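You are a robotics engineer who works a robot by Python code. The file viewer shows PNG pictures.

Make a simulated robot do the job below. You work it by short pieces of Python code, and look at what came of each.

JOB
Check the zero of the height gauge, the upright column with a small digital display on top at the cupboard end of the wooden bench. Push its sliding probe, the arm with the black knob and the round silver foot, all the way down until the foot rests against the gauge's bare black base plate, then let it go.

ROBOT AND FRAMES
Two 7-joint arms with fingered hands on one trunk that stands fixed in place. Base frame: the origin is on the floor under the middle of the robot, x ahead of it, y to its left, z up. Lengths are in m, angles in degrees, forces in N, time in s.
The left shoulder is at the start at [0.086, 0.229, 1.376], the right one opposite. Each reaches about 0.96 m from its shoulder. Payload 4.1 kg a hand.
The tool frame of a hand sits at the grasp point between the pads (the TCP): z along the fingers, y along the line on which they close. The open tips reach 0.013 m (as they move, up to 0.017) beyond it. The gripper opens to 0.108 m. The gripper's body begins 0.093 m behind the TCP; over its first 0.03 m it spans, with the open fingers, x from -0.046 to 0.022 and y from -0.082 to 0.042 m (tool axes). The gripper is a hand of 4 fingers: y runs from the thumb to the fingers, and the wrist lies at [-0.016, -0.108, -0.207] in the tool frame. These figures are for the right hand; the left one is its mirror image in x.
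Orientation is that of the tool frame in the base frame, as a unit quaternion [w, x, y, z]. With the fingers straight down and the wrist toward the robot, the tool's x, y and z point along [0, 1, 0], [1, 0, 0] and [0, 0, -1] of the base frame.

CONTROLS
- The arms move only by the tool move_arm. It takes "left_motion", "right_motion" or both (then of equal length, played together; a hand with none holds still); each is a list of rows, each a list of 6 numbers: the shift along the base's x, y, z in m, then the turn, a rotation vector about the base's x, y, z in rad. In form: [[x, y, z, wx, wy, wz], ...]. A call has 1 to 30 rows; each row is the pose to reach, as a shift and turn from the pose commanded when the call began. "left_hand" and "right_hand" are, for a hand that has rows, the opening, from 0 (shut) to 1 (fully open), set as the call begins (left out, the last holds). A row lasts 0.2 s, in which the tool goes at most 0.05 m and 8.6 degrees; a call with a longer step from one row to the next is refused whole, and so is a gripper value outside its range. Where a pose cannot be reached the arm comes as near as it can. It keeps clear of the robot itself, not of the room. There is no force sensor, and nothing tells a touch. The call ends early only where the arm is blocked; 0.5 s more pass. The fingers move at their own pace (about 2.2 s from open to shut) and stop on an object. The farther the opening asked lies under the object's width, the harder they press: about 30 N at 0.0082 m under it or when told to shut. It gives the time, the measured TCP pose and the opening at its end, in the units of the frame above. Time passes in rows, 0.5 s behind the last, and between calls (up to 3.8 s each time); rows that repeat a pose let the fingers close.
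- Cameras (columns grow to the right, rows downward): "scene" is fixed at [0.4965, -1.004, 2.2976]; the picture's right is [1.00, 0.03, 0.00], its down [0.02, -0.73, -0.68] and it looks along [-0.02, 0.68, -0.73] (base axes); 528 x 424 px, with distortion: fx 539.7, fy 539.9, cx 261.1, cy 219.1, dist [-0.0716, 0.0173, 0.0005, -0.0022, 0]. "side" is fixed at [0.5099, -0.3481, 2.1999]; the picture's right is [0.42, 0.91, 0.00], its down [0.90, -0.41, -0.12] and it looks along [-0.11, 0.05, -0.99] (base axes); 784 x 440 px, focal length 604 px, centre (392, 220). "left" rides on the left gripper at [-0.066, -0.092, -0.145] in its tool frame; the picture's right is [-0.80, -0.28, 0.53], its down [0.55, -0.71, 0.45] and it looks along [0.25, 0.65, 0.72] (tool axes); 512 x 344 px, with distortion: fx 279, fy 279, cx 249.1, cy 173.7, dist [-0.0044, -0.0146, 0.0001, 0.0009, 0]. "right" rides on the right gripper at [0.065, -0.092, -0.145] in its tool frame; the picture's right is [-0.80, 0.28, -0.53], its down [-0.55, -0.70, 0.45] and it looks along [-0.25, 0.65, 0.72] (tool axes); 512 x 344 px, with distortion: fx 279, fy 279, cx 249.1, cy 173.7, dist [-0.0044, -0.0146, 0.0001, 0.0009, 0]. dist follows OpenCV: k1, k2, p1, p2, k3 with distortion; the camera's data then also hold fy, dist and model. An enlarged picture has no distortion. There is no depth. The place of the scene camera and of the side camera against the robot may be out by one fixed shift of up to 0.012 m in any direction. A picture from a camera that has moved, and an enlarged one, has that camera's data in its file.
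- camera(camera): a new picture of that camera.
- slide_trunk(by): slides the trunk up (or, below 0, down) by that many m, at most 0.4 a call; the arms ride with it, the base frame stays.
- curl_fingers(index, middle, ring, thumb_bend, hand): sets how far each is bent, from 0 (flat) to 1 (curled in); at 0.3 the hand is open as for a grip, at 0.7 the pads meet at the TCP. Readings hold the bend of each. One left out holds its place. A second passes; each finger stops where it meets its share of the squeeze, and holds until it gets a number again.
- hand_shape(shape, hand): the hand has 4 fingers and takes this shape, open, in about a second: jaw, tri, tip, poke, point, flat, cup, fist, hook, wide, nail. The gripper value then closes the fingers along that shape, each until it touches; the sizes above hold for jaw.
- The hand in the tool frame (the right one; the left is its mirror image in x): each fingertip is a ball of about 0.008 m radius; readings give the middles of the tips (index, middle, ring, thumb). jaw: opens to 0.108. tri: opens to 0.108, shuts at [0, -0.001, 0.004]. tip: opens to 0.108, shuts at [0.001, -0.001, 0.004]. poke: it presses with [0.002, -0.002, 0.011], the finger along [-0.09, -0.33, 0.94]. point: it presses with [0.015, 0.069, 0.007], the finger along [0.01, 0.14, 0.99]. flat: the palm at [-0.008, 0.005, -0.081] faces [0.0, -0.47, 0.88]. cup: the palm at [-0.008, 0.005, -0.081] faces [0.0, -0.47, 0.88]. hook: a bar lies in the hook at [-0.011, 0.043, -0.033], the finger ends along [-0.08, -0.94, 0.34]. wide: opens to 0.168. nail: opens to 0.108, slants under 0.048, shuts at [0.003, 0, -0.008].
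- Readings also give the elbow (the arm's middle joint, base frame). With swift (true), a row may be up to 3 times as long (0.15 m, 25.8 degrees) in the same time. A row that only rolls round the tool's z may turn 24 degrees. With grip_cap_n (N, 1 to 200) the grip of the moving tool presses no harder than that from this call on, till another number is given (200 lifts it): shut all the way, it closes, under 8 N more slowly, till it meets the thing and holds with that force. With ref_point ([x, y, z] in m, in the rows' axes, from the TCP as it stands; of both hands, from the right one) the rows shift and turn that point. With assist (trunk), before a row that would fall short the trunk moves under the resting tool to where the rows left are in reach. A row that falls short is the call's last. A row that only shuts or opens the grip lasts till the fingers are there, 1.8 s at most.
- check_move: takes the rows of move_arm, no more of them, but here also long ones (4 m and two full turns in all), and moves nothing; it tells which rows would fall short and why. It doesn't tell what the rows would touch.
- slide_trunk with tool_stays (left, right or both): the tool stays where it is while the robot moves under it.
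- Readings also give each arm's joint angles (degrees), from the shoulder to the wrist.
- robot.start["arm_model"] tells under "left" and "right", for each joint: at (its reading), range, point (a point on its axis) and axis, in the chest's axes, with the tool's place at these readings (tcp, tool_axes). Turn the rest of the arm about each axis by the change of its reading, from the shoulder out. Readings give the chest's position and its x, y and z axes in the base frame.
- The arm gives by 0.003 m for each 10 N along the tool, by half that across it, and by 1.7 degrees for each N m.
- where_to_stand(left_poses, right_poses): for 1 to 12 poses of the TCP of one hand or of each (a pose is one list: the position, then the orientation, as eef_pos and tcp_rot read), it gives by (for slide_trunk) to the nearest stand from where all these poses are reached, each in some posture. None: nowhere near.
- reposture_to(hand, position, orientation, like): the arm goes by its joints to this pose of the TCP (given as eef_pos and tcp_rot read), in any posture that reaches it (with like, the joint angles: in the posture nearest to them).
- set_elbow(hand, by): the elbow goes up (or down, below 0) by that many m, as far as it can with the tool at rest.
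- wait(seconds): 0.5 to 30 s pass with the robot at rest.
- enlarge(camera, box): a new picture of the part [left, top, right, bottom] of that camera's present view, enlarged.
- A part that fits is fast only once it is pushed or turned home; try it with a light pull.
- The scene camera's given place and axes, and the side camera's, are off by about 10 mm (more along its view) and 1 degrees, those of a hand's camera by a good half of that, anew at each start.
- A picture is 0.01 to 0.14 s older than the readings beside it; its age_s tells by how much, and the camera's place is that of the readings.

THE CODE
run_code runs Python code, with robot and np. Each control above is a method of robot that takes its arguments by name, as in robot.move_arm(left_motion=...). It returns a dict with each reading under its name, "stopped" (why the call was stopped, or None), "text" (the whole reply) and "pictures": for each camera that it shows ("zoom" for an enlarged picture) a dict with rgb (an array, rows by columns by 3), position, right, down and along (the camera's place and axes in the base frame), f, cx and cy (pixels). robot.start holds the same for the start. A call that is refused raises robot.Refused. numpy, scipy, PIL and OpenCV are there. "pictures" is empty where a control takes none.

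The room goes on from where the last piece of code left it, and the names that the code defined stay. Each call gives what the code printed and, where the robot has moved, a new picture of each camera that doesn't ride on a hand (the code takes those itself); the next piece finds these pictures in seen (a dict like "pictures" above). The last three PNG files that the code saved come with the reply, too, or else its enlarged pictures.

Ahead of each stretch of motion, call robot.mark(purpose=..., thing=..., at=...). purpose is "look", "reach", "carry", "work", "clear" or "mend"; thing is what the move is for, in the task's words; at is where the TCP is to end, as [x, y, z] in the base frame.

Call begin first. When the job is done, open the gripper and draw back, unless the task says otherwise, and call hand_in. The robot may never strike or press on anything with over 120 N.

Request:
begin()

```text
The code runs in /workdir/runs/start0.
time: 0.0
left_eef_pos: [0.4134, -0.0041, 1.548]
left_tcp_rot: [-0.001, 0.707, 0.707, 0.0]
left_finger_gap: 0.1076
left_shape: jaw
left_bend: [0.3, 0.3, 0.3, 0.3]
left_fingertips: [[-0.0089, 0.0613, 0.004], [0.0101, 0.0606, 0.0043], [0.0275, 0.0623, 0.0007], [0.0071, -0.0611, 0.0021]]
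left_joint angles: [131.4, 51.2, -57.7, 117.0, 109.7, -104.8, 99.4]
left_elbow: [0.3242, 0.3444, 1.6569]
right_eef_pos: [0.3938, -0.5808, 1.5821]
right_tcp_rot: [-0.001, 0.708, 0.707, -0.001]
right_finger_gap: 0.1076
right_shape: jaw
right_bend: [0.3, 0.3, 0.3, 0.3]
right_fingertips: [[0.0093, 0.0602, 0.0044], [-0.0103, 0.0626, 0.0042], [-0.0279, 0.0621, -0.0002], [-0.0076, -0.0614, 0.0019]]
right_joint angles: [71.7, 106.8, -10.3, 90.9, 104.7, -112.2, 17.2]
right_elbow: [0.1065, -0.595, 1.495]
trunk travel left (down, up): [-0.848, 0.092]
chest position: [0.0031, -0.0025, 1.3424]
chest axes: [[1.0, -0.0004, -0.0025], [0.0004, 1.0, 0.0019], [0.0025, -0.0019, 1.0]]
at 0 s; pictures: scene, side
```

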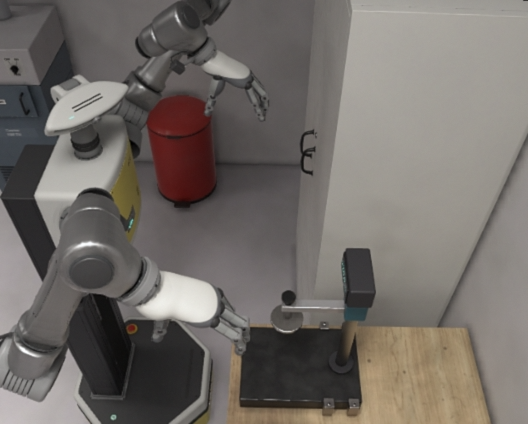

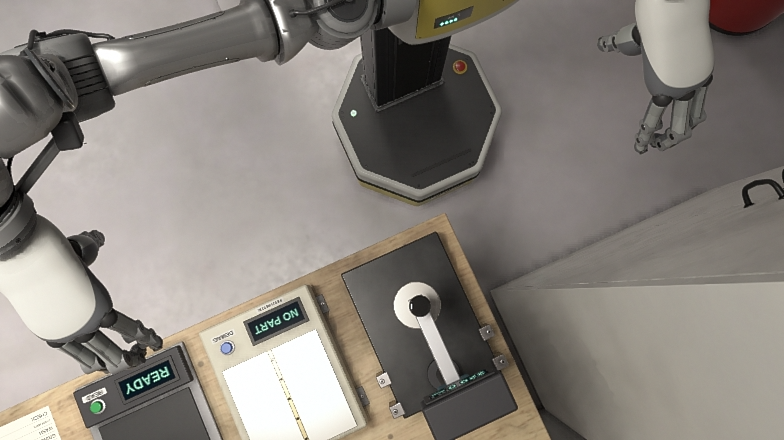

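```python
import json
print({k:(v if k not in('pictures','arm_model','text') else '...') for k,v in robot.start.items()})
for c,p in robot.start['pictures'].items(): print(c,{k:v for k,v in p.items() if k!='rgb'})
print(json.dumps(robot.start['arm_model'],default=str))
z1=robot.enlarge(camera='scene',box=[230,235,390,424])
z2=robot.enlarge(camera='side',box=[330,220,550,440])
for z in (z1,z2): print({k:(v if k!='rgb' else v.shape) for k,v in z['pictures']['zoom'].items()})
```

```text
{'stopped': None, 'text': '...', 'time': 0.0, 'left_eef_pos': [0.4134, -0.0041, 1.548], 'left_tcp_rot': [-0.001, 0.707, 0.707, 0.0], 'left_finger_gap': 0.1076, 'left_shape': 'jaw', 'left_bend': [0.3, 0.3, 0.3, 0.3], 'left_fingertips': [[-0.0089, 0.0613, 0.004], [0.0101, 0.0606, 0.0043], [0.0275, 0.0623, 0.0007], [0.0071, -0.0611, 0.0021]], 'left_joint angles': [131.4, 51.2, -57.7, 117.0, 109.7, -104.8, 99.4], 'left_elbow': [0.3242, 0.3444, 1.6569], 'right_eef_pos': [0.3938, -0.5808, 1.5821], 'right_tcp_rot': [-0.001, 0.708, 0.707, -0.001], 'right_finger_gap': 0.1076, 'right_shape': 'jaw', 'right_bend': [0.3, 0.3, 0.3, 0.3], 'right_fingertips': [[0.0093, 0.0602, 0.0044], [-0.0103, 0.0626, 0.0042], [-0.0279, 0.0621, -0.0002], [-0.0076, -0.0614, 0.0019]], 'right_joint angles': [71.7, 106.8, -10.3, 90.9, 104.7, -112.2, 17.2], 'right_elbow': [0.1065, -0.595, 1.495], 'trunk travel left (down, up)': [-0.848, 0.092], 'chest position': [0.0031, -0.0025, 1.3424], 'chest axes': [[1.0, -0.0004, -0.0025], [0.0004, 1.0, 0.0019], [0.0025, -0.0019, 1.0]], 'pictures': '...', 'arm_model': '...'}
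scene {'position': array([ 0.4965, -1.004 ,  2.2976]), 'right': array([0.9995, 0.0305, 0.    ]), 'down': array([ 0.0224, -0.7336, -0.6792]), 'along': array([-0.0207,  0.6789, -0.734 ]), 'f': 539.7, 'cx': 261.1, 'cy': 219.1, 'fy': 539.9, 'dist': array([-0.0716,  0.0173,  0.0005, -0.0022,  0.    ]), 'model': 'radial', 'age_s': 0.078}
right {'position': array([ 0.3019, -0.5158,  1.7262]), 'right': array([ 0.2821, -0.7978,  0.5328]), 'down': array([-0.7064, -0.5485, -0.4473]), 'along': array([ 0.6491, -0.2502, -0.7183]), 'f': 279.0, 'cx': 249.1, 'cy': 173.7, 'fy': 279.0, 'dist': array([-0.0044, -0.0146,  0.0001,  0.0009,  0.    ]), 'model': 'radial', 'age_s': 0.028}
left {'position': array([ 0.3224, -0.0695,  1.6933]), 'right': array([-0.2843, -0.7981, -0.5313]), 'down': array([-0.7064,  0.549 , -0.4467]), 'along': array([ 0.6482,  0.2483, -0.7198]), 'f': 279.0, 'cx': 249.1, 'cy': 173.7, 'fy': 279.0, 'dist': array([-0.0044, -0.0146,  0.0001,  0.0009,  0.    ]), 'model': 'radial', 'age_s': 0.05}
side {'position': array([ 0.5099, -0.3481,  2.1999]), 'right': array([0.4151, 0.9098, 0.    ]), 'down': array([ 0.9036, -0.4123, -0.1162]), 'along': array([-0.1057,  0.0482, -0.9932]), 'f': 604.4, 'cx': 392.0, 'cy': 220.0, 'age_s': 0.044}
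{"left": {"at": [131.4, 51.22, -57.75, 116.95, 109.74, -104.79, 99.41], "range": [[-66.0, 170.0], [-23.0, 147.0], [-147.0, 147.0], [2.0, 144.0], [-164.0, 164.0], [-115.0, 115.0], [-172.0, 172.0]], "point": [[0.0666, 0.1683, 0.0001], [0.0829, 0.2312, 0.0346], [0.1541, 0.2742, 0.1138], [0.3202, 0.3467, 0.3137], [0.3081, 0.2439, 0.3517], [0.2964, 0.0194, 0.4157], [0.3297, 0.0192, 0.3719]], "axis": [[0.0007, -0.9559, -0.2937], [-0.6631, -0.2203, 0.7154], [-0.6199, -0.3741, -0.6898], [0.7847, -0.2945, -0.5455], [0.2801, 0.9534, -0.1117], [-0.7855, 0.1608, -0.5976], [-0.605, 0.0034, 0.7962]], "slides": [false, false, false, false, false, false, false], "tcp": [0.4055, 0.0023, 0.2093], "tool_axes": [[-0.0001, 1.0, -0.0044], [1.0, 0.0002, 0.004], [0.004, -0.0044, -1.0]]}, "right": {"at": [71.7, 106.84, -10.3, 90.86, 104.7, -112.17, 17.2], "range": [[-66.0, 170.0], [-23.0, 147.0], [-147.0, 147.0], [2.0, 144.0], [-164.0, 164.0], [-115.0, 115.0], [-172.0, 172.0]], "point": [[0.0666, -0.1631, 0.0008], [0.0872, -0.2322, 0.0152], [0.0878, -0.3419, 0.0492], [0.1042, -0.5897, 0.1548], [0.1549, -0.5905, 0.2527], [0.2772, -0.5907, 0.452], [0.3104, -0.5909, 0.4082]], "axis": [[-0.0007, -0.9548, 0.2974], [-0.3117, -0.2823, -0.9073], [0.0051, -0.9553, 0.2955], [-0.8792, 0.1366, 0.4565], [0.4764, 0.2765, 0.8346], [0.2349, -0.9548, 0.1822], [0.6049, -0.0031, -0.7963]], "slides": [false, false, false, false, false, false, false], "tcp": [0.3862, -0.5753, 0.2454], "tool_axes": [[0.0005, 1.0, -0.0035], [1.0, -0.0005, 0.0039], [0.0039, -0.0035, -1.0]]}}
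{'position': array([ 0.4965, -1.004 ,  2.2976]), 'right': array([0.9995, 0.0305, 0.    ]), 'down': array([ 0.0224, -0.7336, -0.6792]), 'along': array([-0.0207,  0.6789, -0.734 ]), 'f': 1195.0, 'cx': 153.3, 'cy': -35.4, 'age_s': 0.078, 'rgb': (425, 528, 3)}
{'position': array([ 0.5099, -0.3481,  2.1999]), 'right': array([0.4151, 0.9098, 0.    ]), 'down': array([ 0.9036, -0.4123, -0.1162]), 'along': array([-0.1057,  0.0482, -0.9932]), 'f': 1208.9, 'cx': 296.0, 'cy': 0.0, 'age_s': 0.044, 'rgb': (440, 784, 3)}
at 0 s; pictures: 002_zoom.png, 003_zoom.png
```

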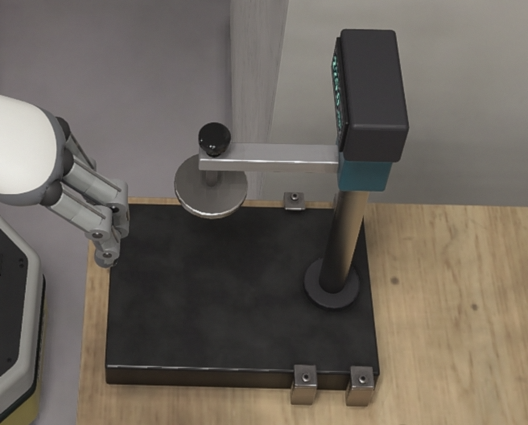

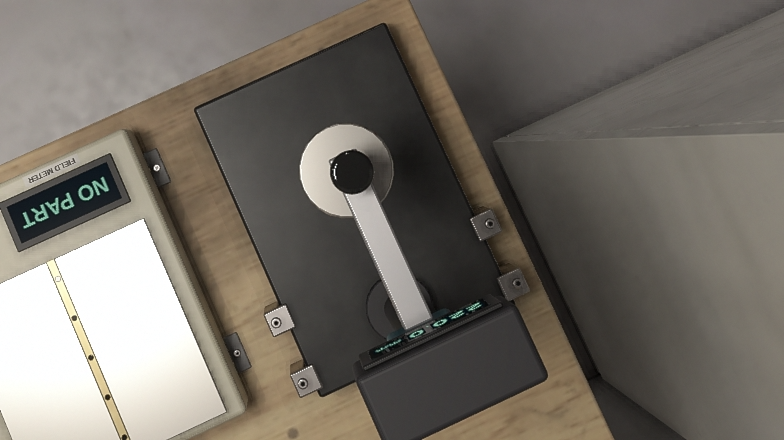

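```python
from PIL import Image
import cv2
za=robot.enlarge(camera='scene',box=[255,265,365,353])['pictures']['zoom']
zb=robot.enlarge(camera='side',box=[365,265,495,338])['pictures']['zoom']
L=robot.camera(camera='left')['pictures']['left']
R=robot.camera(camera='right')['pictures']['right']
Z1=z1['pictures']['zoom'];Z2=z2['pictures']['zoom']
for z in (za,zb): print({k:(v if k!='rgb' else v.shape) for k,v in z.items()})
Image.fromarray(za['rgb']).resize((za['rgb'].shape[1]*2,za['rgb'].shape[0]*2),Image.LANCZOS).save('a.png')
Image.fromarray(zb['rgb']).save('b.png')
Image.fromarray(np.vstack([L['rgb'],R['rgb']])).resize((1024,1376),Image.LANCZOS).save('c.png')
```

```text
{'position': array([ 0.4965, -1.004 ,  2.2976]), 'right': array([0.9995, 0.0305, 0.    ]), 'down': array([ 0.0224, -0.7336, -0.6792]), 'along': array([-0.0207,  0.6789, -0.734 ]), 'f': 2569.7, 'cx': 28.8, 'cy': -217.8, 'age_s': 0.078, 'rgb': (425, 528, 3)}
{'position': array([ 0.5099, -0.3481,  2.1999]), 'right': array([0.4151, 0.9098, 0.    ]), 'down': array([ 0.9036, -0.4123, -0.1162]), 'along': array([-0.1057,  0.0482, -0.9932]), 'f': 3643.2, 'cx': 163.0, 'cy': -271.2, 'age_s': 0.044, 'rgb': (440, 784, 3)}
at 0 s; pictures: a.png, b.png, c.png
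```

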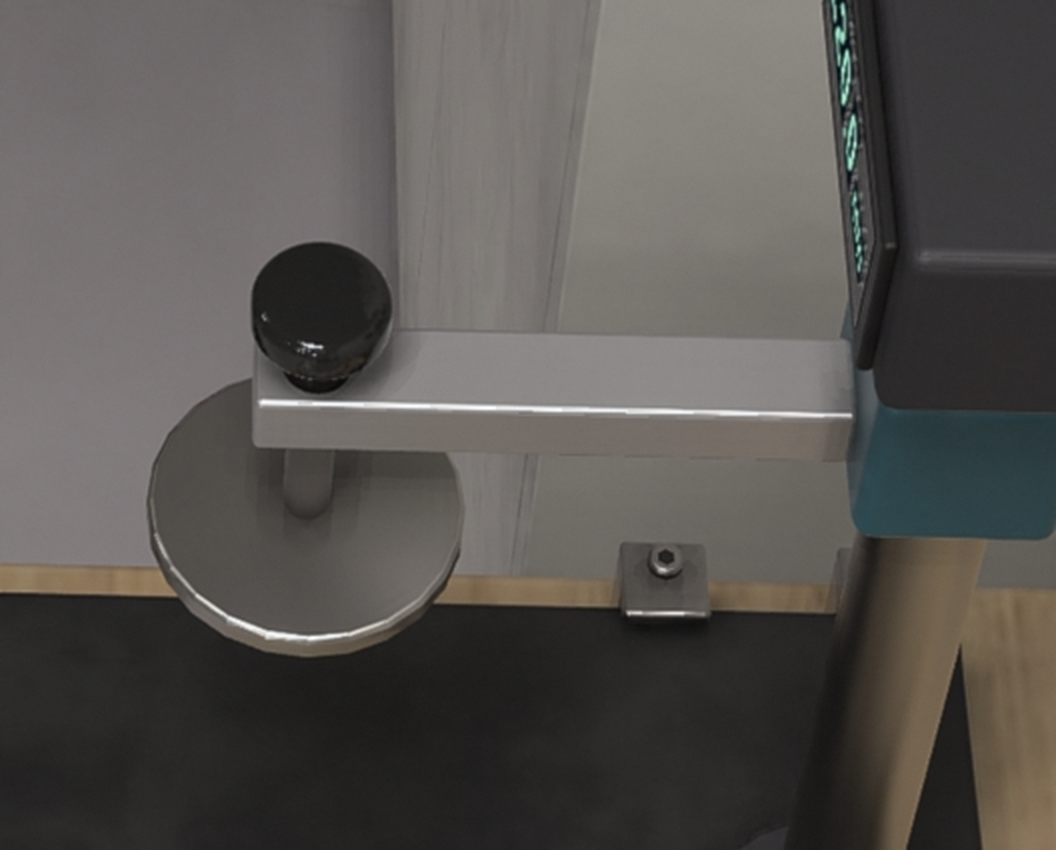

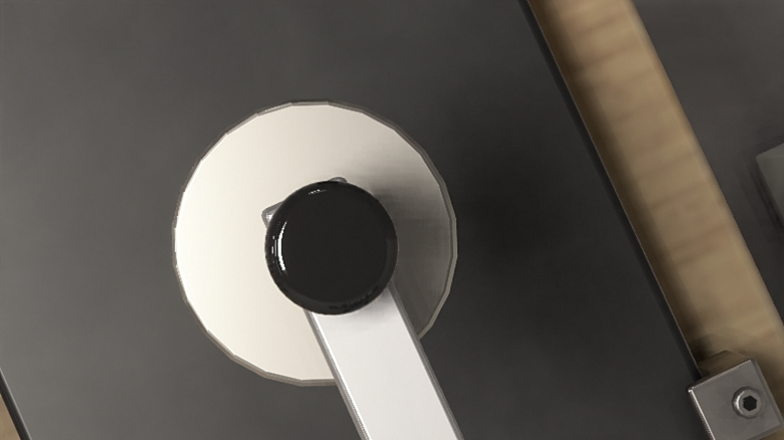

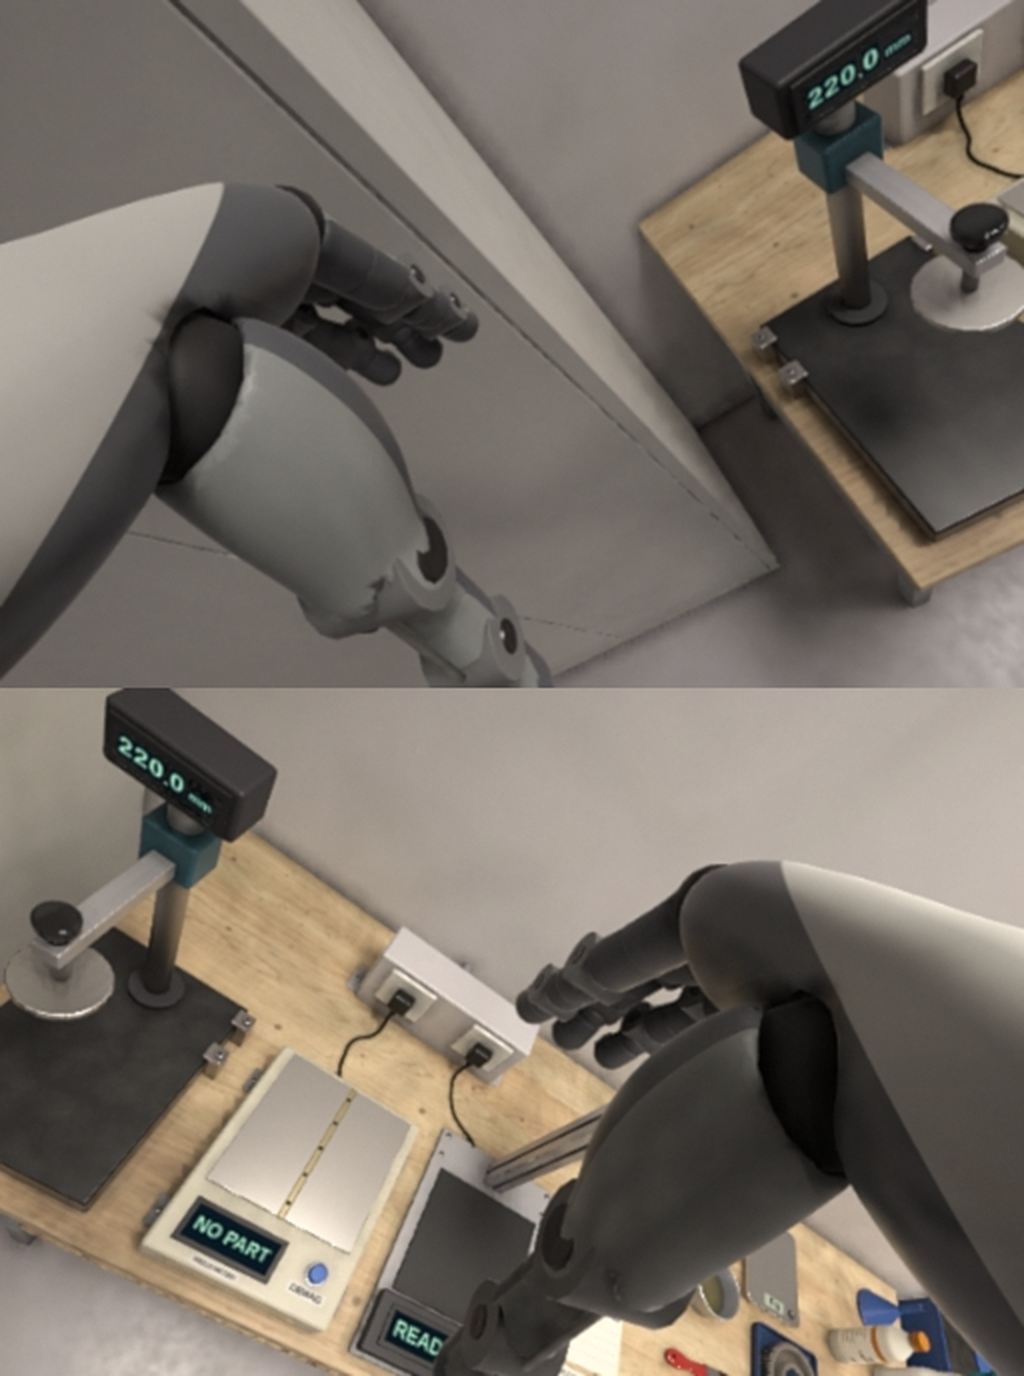

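```python
zl=robot.enlarge(camera='left',box=[360,50,512,180])['pictures']['zoom']
zr=robot.enlarge(camera='right',box=[0,50,152,180])['pictures']['zoom']
for z in (zl,zr): print({k:(v if k!='rgb' else v.shape) for k,v in z.items()})
for n,z in (('a',zl),('b',zr)):
    Image.fromarray(z['rgb']).resize((z['rgb'].shape[1]*2,z['rgb'].shape[0]*2),Image.LANCZOS).save(n+'.png')
```

```text
{'position': array([ 0.3224, -0.0695,  1.6933]), 'right': array([-0.2843, -0.7981, -0.5313]), 'down': array([-0.7064,  0.549 , -0.4467]), 'along': array([ 0.6482,  0.2483, -0.7198]), 'f': 725.8, 'cx': -196.1, 'cy': 328.9, 'age_s': 0.05, 'rgb': (346, 512, 3)}
{'position': array([ 0.3019, -0.5158,  1.7262]), 'right': array([ 0.2821, -0.7978,  0.5328]), 'down': array([-0.7064, -0.5485, -0.4473]), 'along': array([ 0.6491, -0.2502, -0.7183]), 'f': 725.4, 'cx': 707.5, 'cy': 328.9, 'age_s': 0.028, 'rgb': (346, 512, 3)}
at 0 s; pictures: a.png, b.png
```

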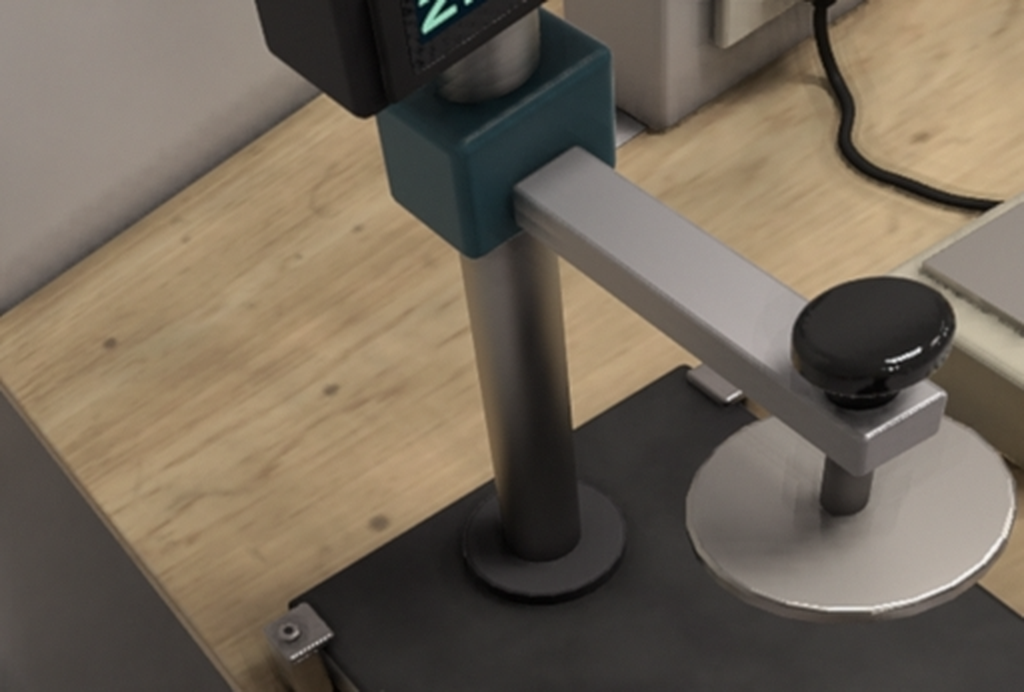

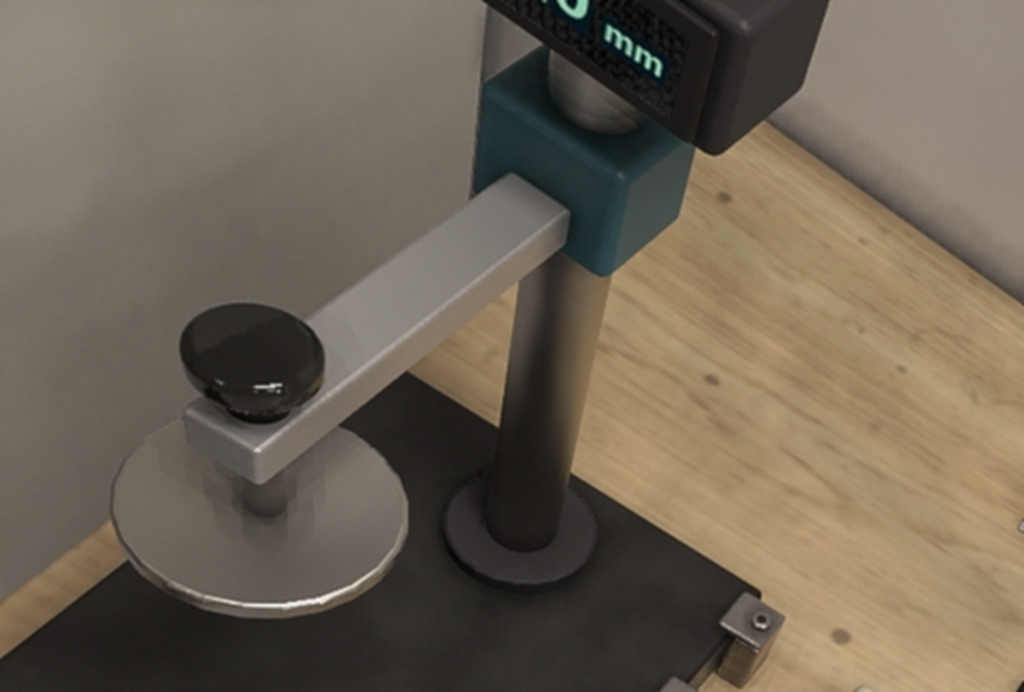

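```python
def ray(p,u,v):
    if p.get('dist') is not None:
        K=np.array([[p['f'],0,p['cx']],[0,p.get('fy',p['f']),p['cy']],[0,0,1]])
        x,y=cv2.undistortPoints(np.array([[[u,v]]],float),K,np.array(p['dist']))[0,0]
    else: x,y=(u-p['cx'])/p['f'],(v-p['cy'])/p['f']
    d=np.array(p['along'])+x*np.array(p['right'])+y*np.array(p['down'])
    return np.array(p['position']),d/np.linalg.norm(d)
def tri(obs):
    A=np.zeros((3,3));b=np.zeros(3);rs=[ray(*o) for o in obs]
    for o,d in rs:
        M=np.eye(3)-np.outer(d,d);A+=M;b+=M@o
    X=np.linalg.solve(A,b)
    return X.round(4),[round(float(np.linalg.norm(np.cross(X-o,d))),4) for o,d in rs]
def proj(p,X):
    d=np.array(X)-p['position'];z=d@p['along']
    return np.array([p['cx']+p['f']*(d@p['right'])/z,p['cy']+p['f']*(d@p['down'])/z])
def onz(p,u,v,z):
    o,d=ray(p,u,v);return (o+d*(z-o[2])/d[2]).round(4)
obs={'knobtop':[(zl,875/2,322/2),(zr,251/2,343/2),(za,321/2,296/2),(zb,332,247)],
'foot':[(zl,850/2,508/2),(zr,261/2,508/2),(za,307/2,503/2),(zb,315,243)],
'armcorner -y':[(zl,944/2,393/2),(zr,257/2,450/2),(za,258/2,402/2),(zb,262,213)],
'armcorner +y':[(zl,865/2,437/2),(zr,187/2,408/2),(zb,342,177)],
'armroot -y':[(zl,578/2,148/2),(zr,569/2,211/2),(za,851/2,414/2)],
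'colbase':[(zl,544/2,535/2),(zr,521/2,523/2),(Z1,331,281)],
}
for k,o in obs.items(): print(k,tri(o),'hands',tri(o[:2]) if k!='armcorner +y' else '', 'fixed',tri(o[2:]) if len(o)==4 else '')
print('disp corner',tri([(zr,715/2,153/2),(za,880/2,405/2)]))
print('plate corner -y near', tri([(R,84/2,(1203-688)/2),(Z1,107,366),(Z2,195,107)]))
print('plate corner +y near', tri([(L,936/2,533/2),(Z2,386,24)]))
```

```text
knobtop (array([ 0.5437, -0.3028,  1.2775]), [0.0106, 0.0053, 0.0078, 0.0169]) hands (array([ 0.5474, -0.2957,  1.2708]), [0.0041, 0.0041]) fixed (array([ 0.5417, -0.3202,  1.3117]), [0.0052, 0.0052])
foot (array([ 0.5433, -0.3024,  1.185 ]), [0.0112, 0.0053, 0.0081, 0.0185]) hands (array([ 0.5462, -0.2953,  1.1769]), [0.0047, 0.0047]) fixed (array([ 0.542 , -0.3211,  1.2255]), [0.0057, 0.0057])
armcorner -y (array([ 0.5299, -0.3138,  1.2477]), [0.0112, 0.0053, 0.0083, 0.0177]) hands (array([ 0.5343, -0.3066,  1.2394]), [0.004, 0.004]) fixed (array([ 0.528 , -0.3316,  1.2845]), [0.0052, 0.0052])
armcorner +y (array([ 0.5348, -0.2936,  1.2383]), [0.0082, 0.0092, 0.0143]) hands  fixed 
armroot -y (array([ 0.6709, -0.3067,  1.2466]), [0.005, 0.0081, 0.0041]) hands (array([ 0.6783, -0.3075,  1.2396]), [0.0055, 0.0055]) fixed 
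colbase (array([ 0.6963, -0.2941,  0.9728]), [0.0059, 0.0105, 0.0056]) hands (array([ 0.705 , -0.2941,  0.9619]), [0.0073, 0.0073]) fixed 
disp corner (array([ 0.659 , -0.3634,  1.3394]), [0.0012, 0.0012])
plate corner -y near (array([ 0.4316, -0.4193,  1.001 ]), [0.0088, 0.0061, 0.0083])
plate corner +y near (array([ 0.4377, -0.2005,  0.8647]), [0.0051, 0.0051])
at 0 s; pictures: none, as the robot has not moved
```

```python
from scipy.spatial.transform import Rotation as Rot
def Rq(q): return Rot.from_quat([q[1],q[2],q[3],q[0]]).as_matrix()
def tips(s,h): return np.array(s[h+'_eef_pos'])+np.array(s[h+'_fingertips'])@Rq(s[h+'_tcp_rot']).T
S=robot.start
def show(z,pts,name,sc=2):
    im=cv2.resize(z['rgb'],None,fx=sc,fy=sc,interpolation=cv2.INTER_CUBIC).copy()
    for X in pts:
        u,v=proj(z,X)*sc
        cv2.circle(im,(int(u),int(v)),3,(255,0,0),-1)
    if name: Image.fromarray(im).save(name)
    return im
e1=robot.enlarge(camera='scene',box=[140,290,270,370])['pictures']['zoom']
e2=robot.enlarge(camera='scene',box=[180,60,290,135])['pictures']['zoom']
e3=robot.enlarge(camera='side',box=[580,20,740,165])['pictures']['zoom']
e4=robot.enlarge(camera='side',box=[50,220,200,385])['pictures']['zoom']
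tr,tl=tips(S,'right'),tips(S,'left')
Image.fromarray(np.vstack([show(e1,tr,None),show(e2,tl,None)])).save('a.png')
Image.fromarray(np.vstack([show(e3,tl,None,1),show(e4,tr,None,1)])).save('b.png')
for e,t in((e1,tr),(e2,tl),(e3,tl),(e4,tr)): print(e['rgb'].shape,[proj(e,X).round(1) for X in t])
p0=np.array(S['right_eef_pos'])
rows=[list(np.array([0.547,-0.298,z])-p0)+[0,0,0] for z in (1.33,1.28,1.2,1.12,1.05)]
print(robot.check_move(right_motion=rows)['text'])
```

```text
(425, 528, 3) [array([413.9, 214.9]), array([417.4, 260.9]), array([413.1, 297.6]), array([ 85.7, 241.4])]
(425, 528, 3) [array([406.4, 342.9]), array([406. , 319.1]), array([410.4, 291.3]), array([153. , 314.2])]
(440, 784, 3) [array([387.5, 350.8]), array([432.3, 328.3]), array([481.3, 310.5]), array([276.6,  39.8])]
(440, 784, 3) [array([449.9, 299.5]), array([404.2, 327.1]), array([355.6, 346.5]), array([288.6,  27.5])]
every row is in reach
right fingertips at the last pose, as now bent (base frame): [[0.607, -0.288, 1.047], [0.608, -0.307, 1.047], [0.608, -0.325, 1.051], [0.485, -0.304, 1.049]]
at 0 s; pictures: scene, side, a.png, b.png
```

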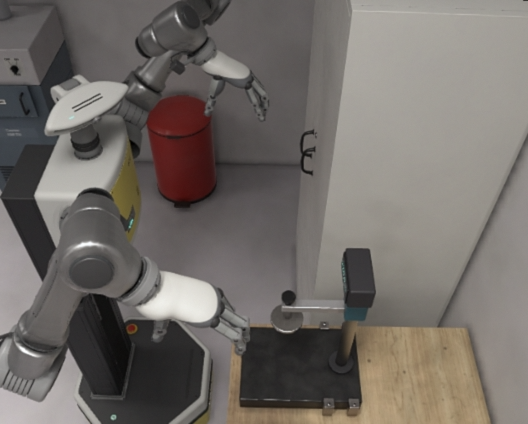

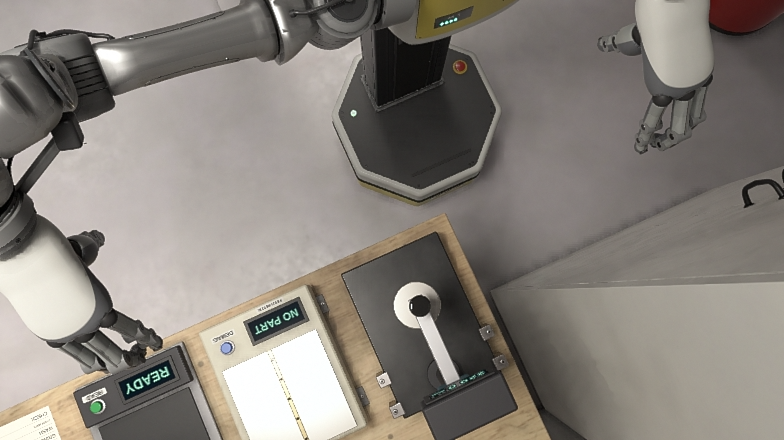

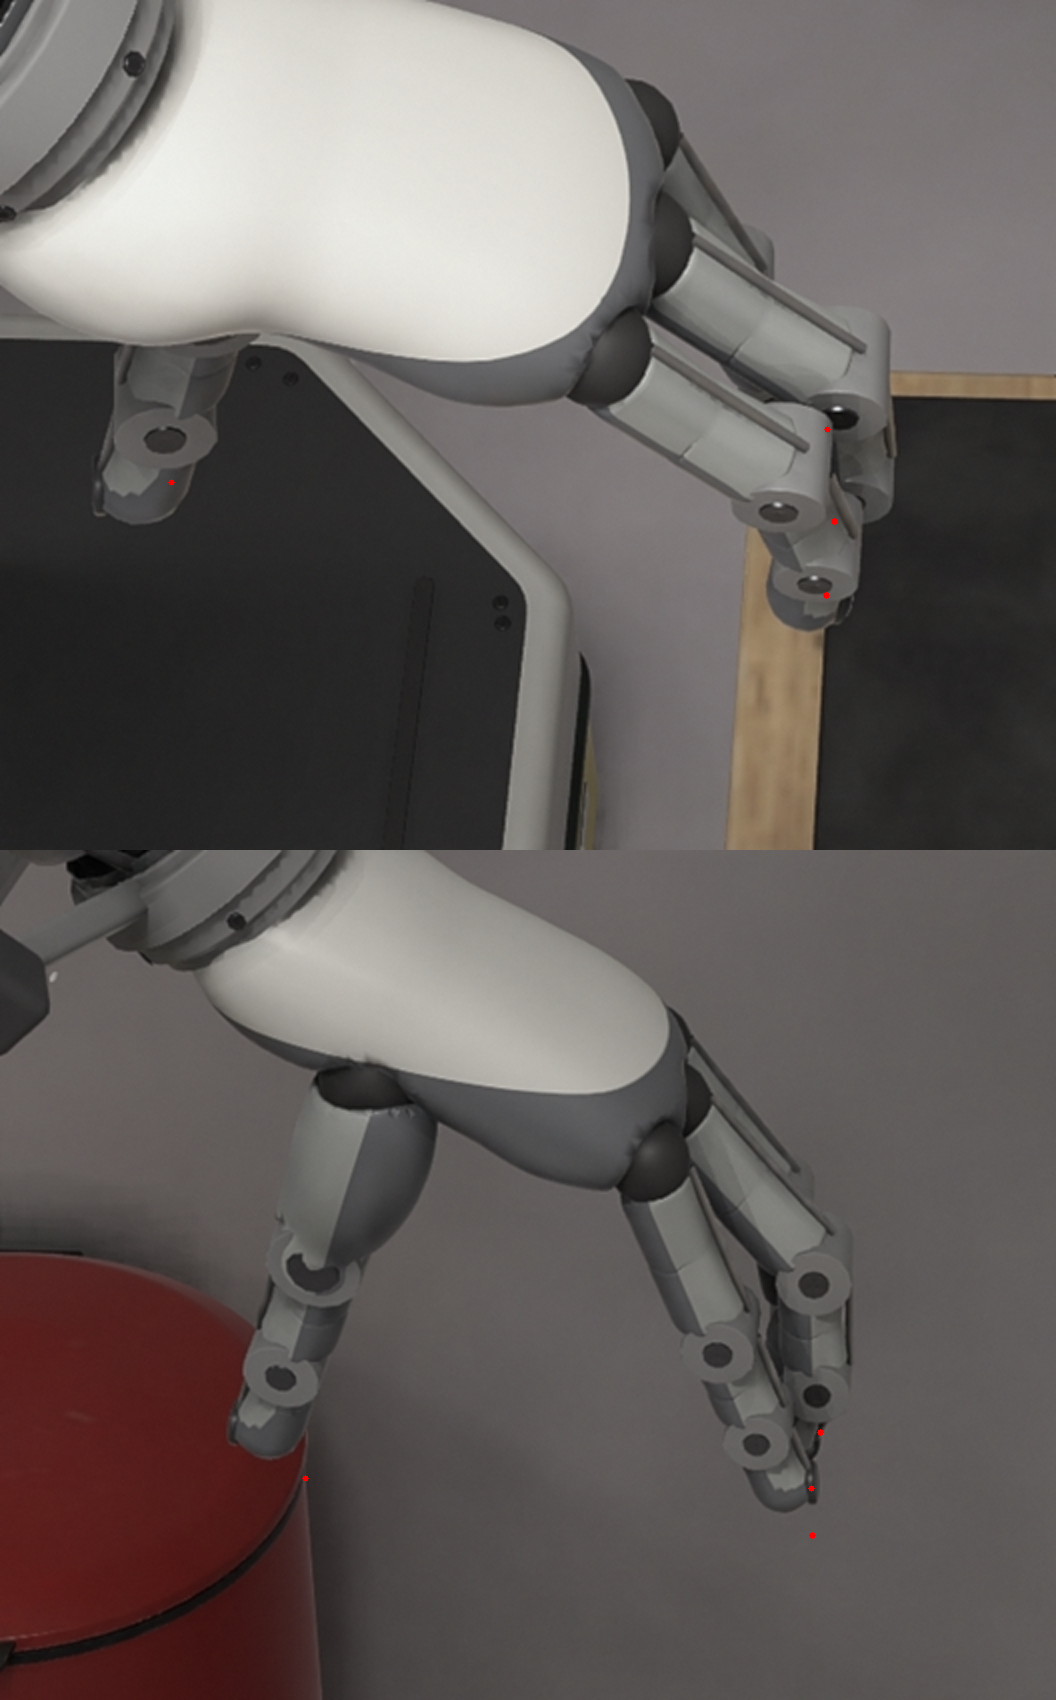

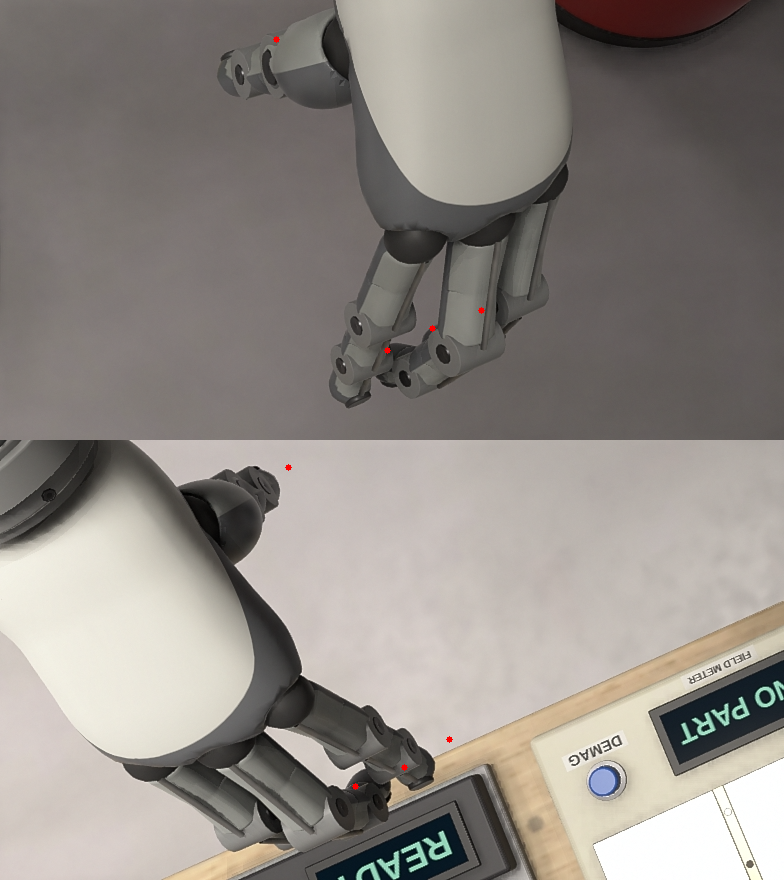

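```python
from scipy.optimize import least_squares
ctrl=[('scene',e1,tr[3],(148/2,492/2)),('scene',e1,tr[2],(799/2,599/2)),
('scene',e2,tl[3],(272/2,(1428-850)/2)),('scene',e2,tl[0],(782/2,(1483-850)/2)),
('side',e3,tl[3],(240,76)),('side',e3,tl[0],(350,385)),('side',e4,tr[0],(414,766-440)),('side',e4,tr[3],(258,490-440)),
('left',L,tl[0],(459/2,325/2)),('left',L,tl[1],(421/2,348/2)),('left',L,tl[2],(381/2,366/2)),
('right',R,tr[0],(535/2,(1003-688)/2)),('right',R,tr[1],(573/2,(1029-688)/2)),('right',R,tr[2],(614/2,(1048-688)/2))]
def cam_of(p):
    for c in S['pictures']:
        if np.allclose(p['position'],S['pictures'][c]['position'],atol=2e-3): return c
cams=['scene','side','left','right']
def adj(p,d):
    q=dict(p);Rm=Rot.from_rotvec(d[3:]).as_matrix()
    q['position']=p['position']+d[:3]
    for k in('right','down','along'): q[k]=Rm@p[k]
    return q
def rres(p,u,v,X):
    o,d=ray(p,u,v);w=X-o;w=w/np.linalg.norm(w)
    return np.cross(w,d),np.linalg.norm(X-o)
names=list(obs)
def res(x):
    D={c:x[6*i:6*i+6] for i,c in enumerate(cams)};P=x[24:].reshape(-1,3);r=[]
    for c in cams:
        s=(0.01,0.015) if c in('scene','side') else (0.004,0.008)
        r+=list(D[c][:3]/s[0])+list(D[c][3:]/s[1])
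    for c,p,X,(u,v) in ctrl:
        e,l=rres(adj(p,D[c]),u,v,X);r+=list(e*l/0.0015)
    for n,X in zip(names,P):
        for p,u,v in obs[n]:
            e,l=rres(adj(p,D[cam_of(p)]),u,v,X);r+=list(e*l/0.001)
    r+=list((P[0,:2]-P[1,:2])/0.001)
    return np.array(r)
x0=np.r_[np.zeros(24),np.concatenate([tri(obs[n])[0] for n in names])]
sol=least_squares(res,x0)
D={c:sol.x[6*i:6*i+6] for i,c in enumerate(cams)}
C=np.linalg.inv(sol.jac.T@sol.jac)
for c in cams: print(c,D[c][:3].round(4),np.degrees(D[c][3:]).round(2))
for i,n in enumerate(names): print(n,sol.x[24+3*i:27+3*i].round(4),np.sqrt(np.diag(C))[24+3*i:27+3*i].round(4))
print(sol.cost,len(sol.fun)-len(x0))
```

```text
scene [-0.0016  0.0156 -0.0063] [-0.73 -0.15 -0.35]
side [-0.0005  0.0072  0.0016] [0.73 0.33 0.18]
left [-0.0008 -0.0036 -0.0052] [-0.4  -0.24  0.04]
right [ 0.0011  0.0034 -0.0047] [-0.43  0.7   0.03]
knobtop [ 0.5426 -0.2995  1.2707] [0.0018 0.0014 0.0032]
foot [ 0.5423 -0.2994  1.1772] [0.002  0.0016 0.0042]
armcorner -y [ 0.5288 -0.3107  1.2409] [0.0018 0.0015 0.0035]
armcorner +y [ 0.5289 -0.2888  1.2411] [0.0019 0.0015 0.0037]
armroot -y [ 0.6708 -0.3108  1.2408] [0.0024 0.0016 0.0037]
colbase [ 0.6965 -0.3     0.965 ] [0.0036 0.0023 0.0072]
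14.651316418009861 89
at 0 s; pictures: none, as the robot has not moved
```

```python
goal=np.array([0.543,-0.302,1.307])
robot.mark(purpose='reach',thing="black knob of the height gauge's sliding probe",at=goal.tolist())
r=robot.hand_shape(shape='poke',hand='right')
print(r['text'])
p0=np.array(r['right_eef_pos'])
P0,P1,P2,P3=p0,p0+(goal-p0)*np.array([0.4,0.4,0.2]),goal+np.array([0,0,0.11]),goal
tt=np.linspace(0,1,400)[:,None]
B=(1-tt)**3*P0+3*(1-tt)**2*tt*P1+3*(1-tt)*tt**2*P2+tt**3*P3
s=np.r_[0,np.cumsum(np.linalg.norm(np.diff(B,axis=0),axis=1))]
def prof(n,k=3):
    w=np.array([min(1,(i+0.7)/k,(n-i-0.3)/k) for i in range(n)]);return np.cumsum(w)/w.sum()
pts=np.array([[np.interp(a*s[-1],s,B[:,j]) for j in range(3)] for a in prof(13)])
print(np.linalg.norm(np.diff(np.vstack([p0,pts]),axis=0),axis=1).round(3))
rows=[list(map(float,p-p0))+[0,0,0] for p in pts]
ck=robot.check_move(right_motion=rows);print(ck['text'])
if 'every row is in reach' in ck['text']:
    r=robot.move_arm(right_motion=rows);print(r['text'])
    R2=robot.camera(camera='right')['pictures']['right']
    L2=robot.camera(camera='left')['pictures']['left']
    Image.fromarray(np.vstack([L2['rgb'],R2['rgb']])).resize((1024,1376),Image.LANCZOS).save('c.png')
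```

```text
time: 1.6
left_eef_pos: [0.4129, -0.0036, 1.5484]
left_tcp_rot: [-0.001, 0.707, 0.707, 0.0]
left_finger_gap: 0.1076
left_shape: jaw
left_bend: [0.3, 0.3, 0.3, 0.3]
left_fingertips: [[-0.0089, 0.0613, 0.004], [0.0101, 0.0606, 0.0043], [0.0275, 0.0623, 0.0007], [0.0071, -0.0611, 0.0021]]
left_joint angles: [131.4, 51.2, -57.7, 116.9, 109.9, -104.9, 99.4]
left_elbow: [0.3242, 0.3427, 1.6569]
right_eef_pos: [0.3934, -0.5804, 1.5821]
right_tcp_rot: [-0.001, 0.708, 0.707, 0.0]
right_finger_gap: 0.0002
right_shape: poke
right_bend: [0.69, 0.91, 0.92, 1.0]
right_fingertips: [[0.0014, 0.0059, 0.0055], [-0.0105, -0.0046, -0.0478], [-0.0279, -0.0094, -0.0537], [0.0063, -0.0007, -0.0419]]
right_joint angles: [71.6, 106.9, -10.3, 90.9, 104.8, -112.2, 17.3]
right_elbow: [0.1063, -0.5917, 1.4945]
trunk travel left (down, up): [-0.848, 0.092]
chest position: [0.0029, -0.0025, 1.3424]
chest axes: [[1.0, 0.0, -0.0024], [0.0, 1.0, 0.0019], [0.0024, -0.0019, 1.0]]
[0.01  0.024 0.038 0.042 0.042 0.042 0.042 0.042 0.042 0.042 0.038 0.024
 0.01 ]
every row is in reach
right fingertips at the last pose, as now bent (base frame): [[0.548, -0.299, 1.303], [0.538, -0.311, 1.356], [0.534, -0.328, 1.362], [0.541, -0.295, 1.35]]
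time: 5.5
left_eef_pos: [0.4133, -0.0037, 1.5478]
left_tcp_rot: [-0.001, 0.707, 0.707, 0.0]
left_finger_gap: 0.1076
left_shape: jaw
left_bend: [0.3, 0.3, 0.3, 0.3]
left_fingertips: [[-0.0089, 0.0613, 0.004], [0.0101, 0.0606, 0.0043], [0.0275, 0.0623, 0.0007], [0.0071, -0.0611, 0.0021]]
left_joint angles: [131.5, 51.1, -57.7, 116.9, 109.9, -104.9, 99.5]
left_elbow: [0.3245, 0.344, 1.6562]
right_eef_pos: [0.5431, -0.3019, 1.3086]
right_tcp_rot: [-0.001, 0.708, 0.707, 0.0]
right_finger_gap: 0.0002
right_shape: poke
right_bend: [0.71, 0.93, 0.95, 1.0]
right_fingertips: [[0.001, 0.0009, 0.0026], [-0.0105, -0.0044, -0.0505], [-0.0271, -0.0082, -0.0595], [0.0064, -0.0024, -0.0442]]
right_joint angles: [58.2, 81.4, -28.6, 136.6, 76.2, -91.7, 66.5]
right_elbow: [0.2557, -0.5821, 1.3838]
right joints allow a turn about the tool's z of: [110.0, -230.0]
trunk travel left (down, up): [-0.848, 0.092]
chest position: [0.0051, -0.002, 1.3416]
chest axes: [[1.0, 0.0, -0.0032], [0.0, 1.0, 0.0013], [0.0032, -0.0013, 1.0]]
at 5 s; pictures: scene, side, c.png
```

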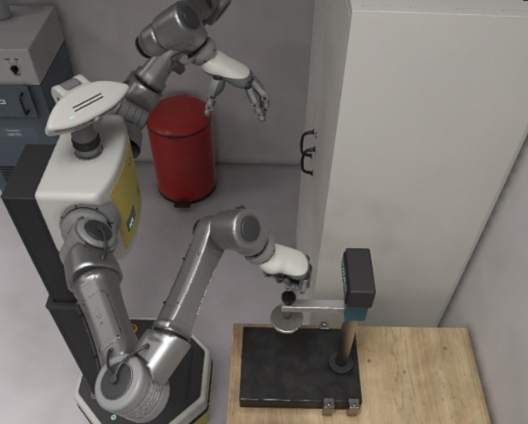

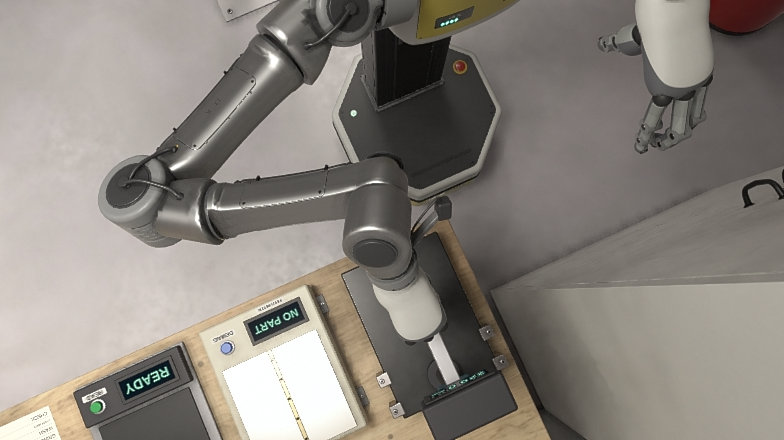

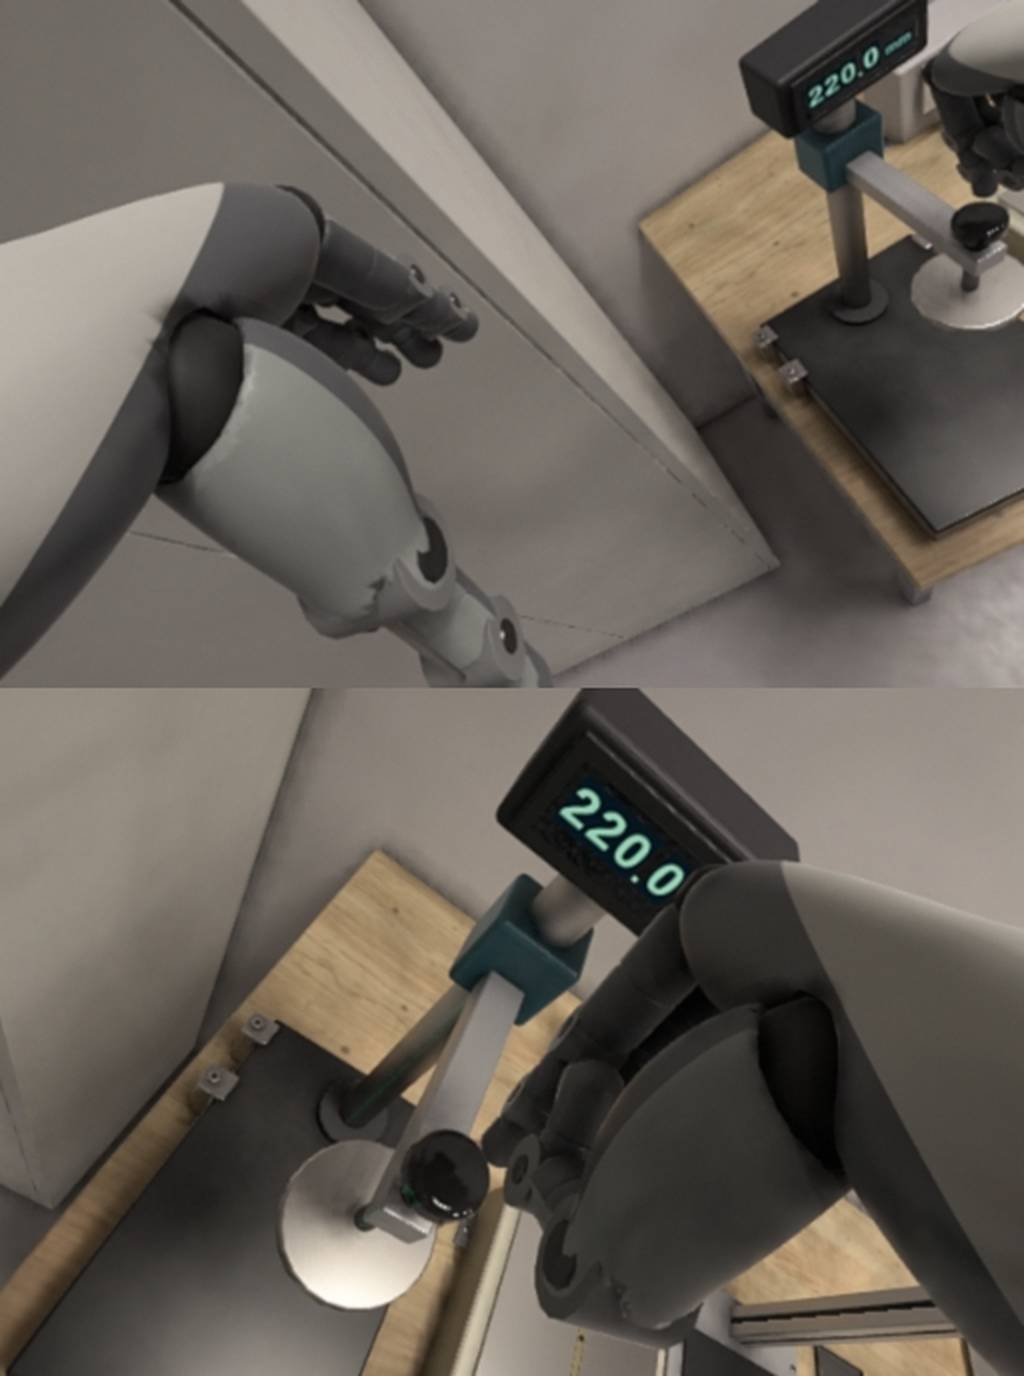

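```python
g1=robot.enlarge(camera='right',box=[170,190,290,290])['pictures']['zoom']
g2=robot.enlarge(camera='left',box=[450,65,512,140])['pictures']['zoom']
g3=robot.enlarge(camera='scene',box=[255,262,335,326])['pictures']['zoom']
K=sol.x[24:27];T=tips(r,'right')[0];print(K,T)
for n,g,c in (('a.png',g1,'right'),('b.png',g2,'left'),('c.png',g3,'scene')):
    q=adj(g,D[c]);show(q,[K,T],n);print(c,proj(q,K)*2,proj(q,T)*2,g['f'])
```

```text
[ 0.54257619 -0.29950524  1.27068015] [ 0.54399774 -0.3008976   1.30600014]
right [500.84664785 363.4711349 ] [700.08189204 260.29872236] 961.6
left [769.57129735 409.4066945 ] [795.50419502 247.52929633] 1250.0
scene [441.59857698 445.89364216] [458.59856467 334.36523928] 3546.5
at 5 s; pictures: a.png, b.png, c.png
```

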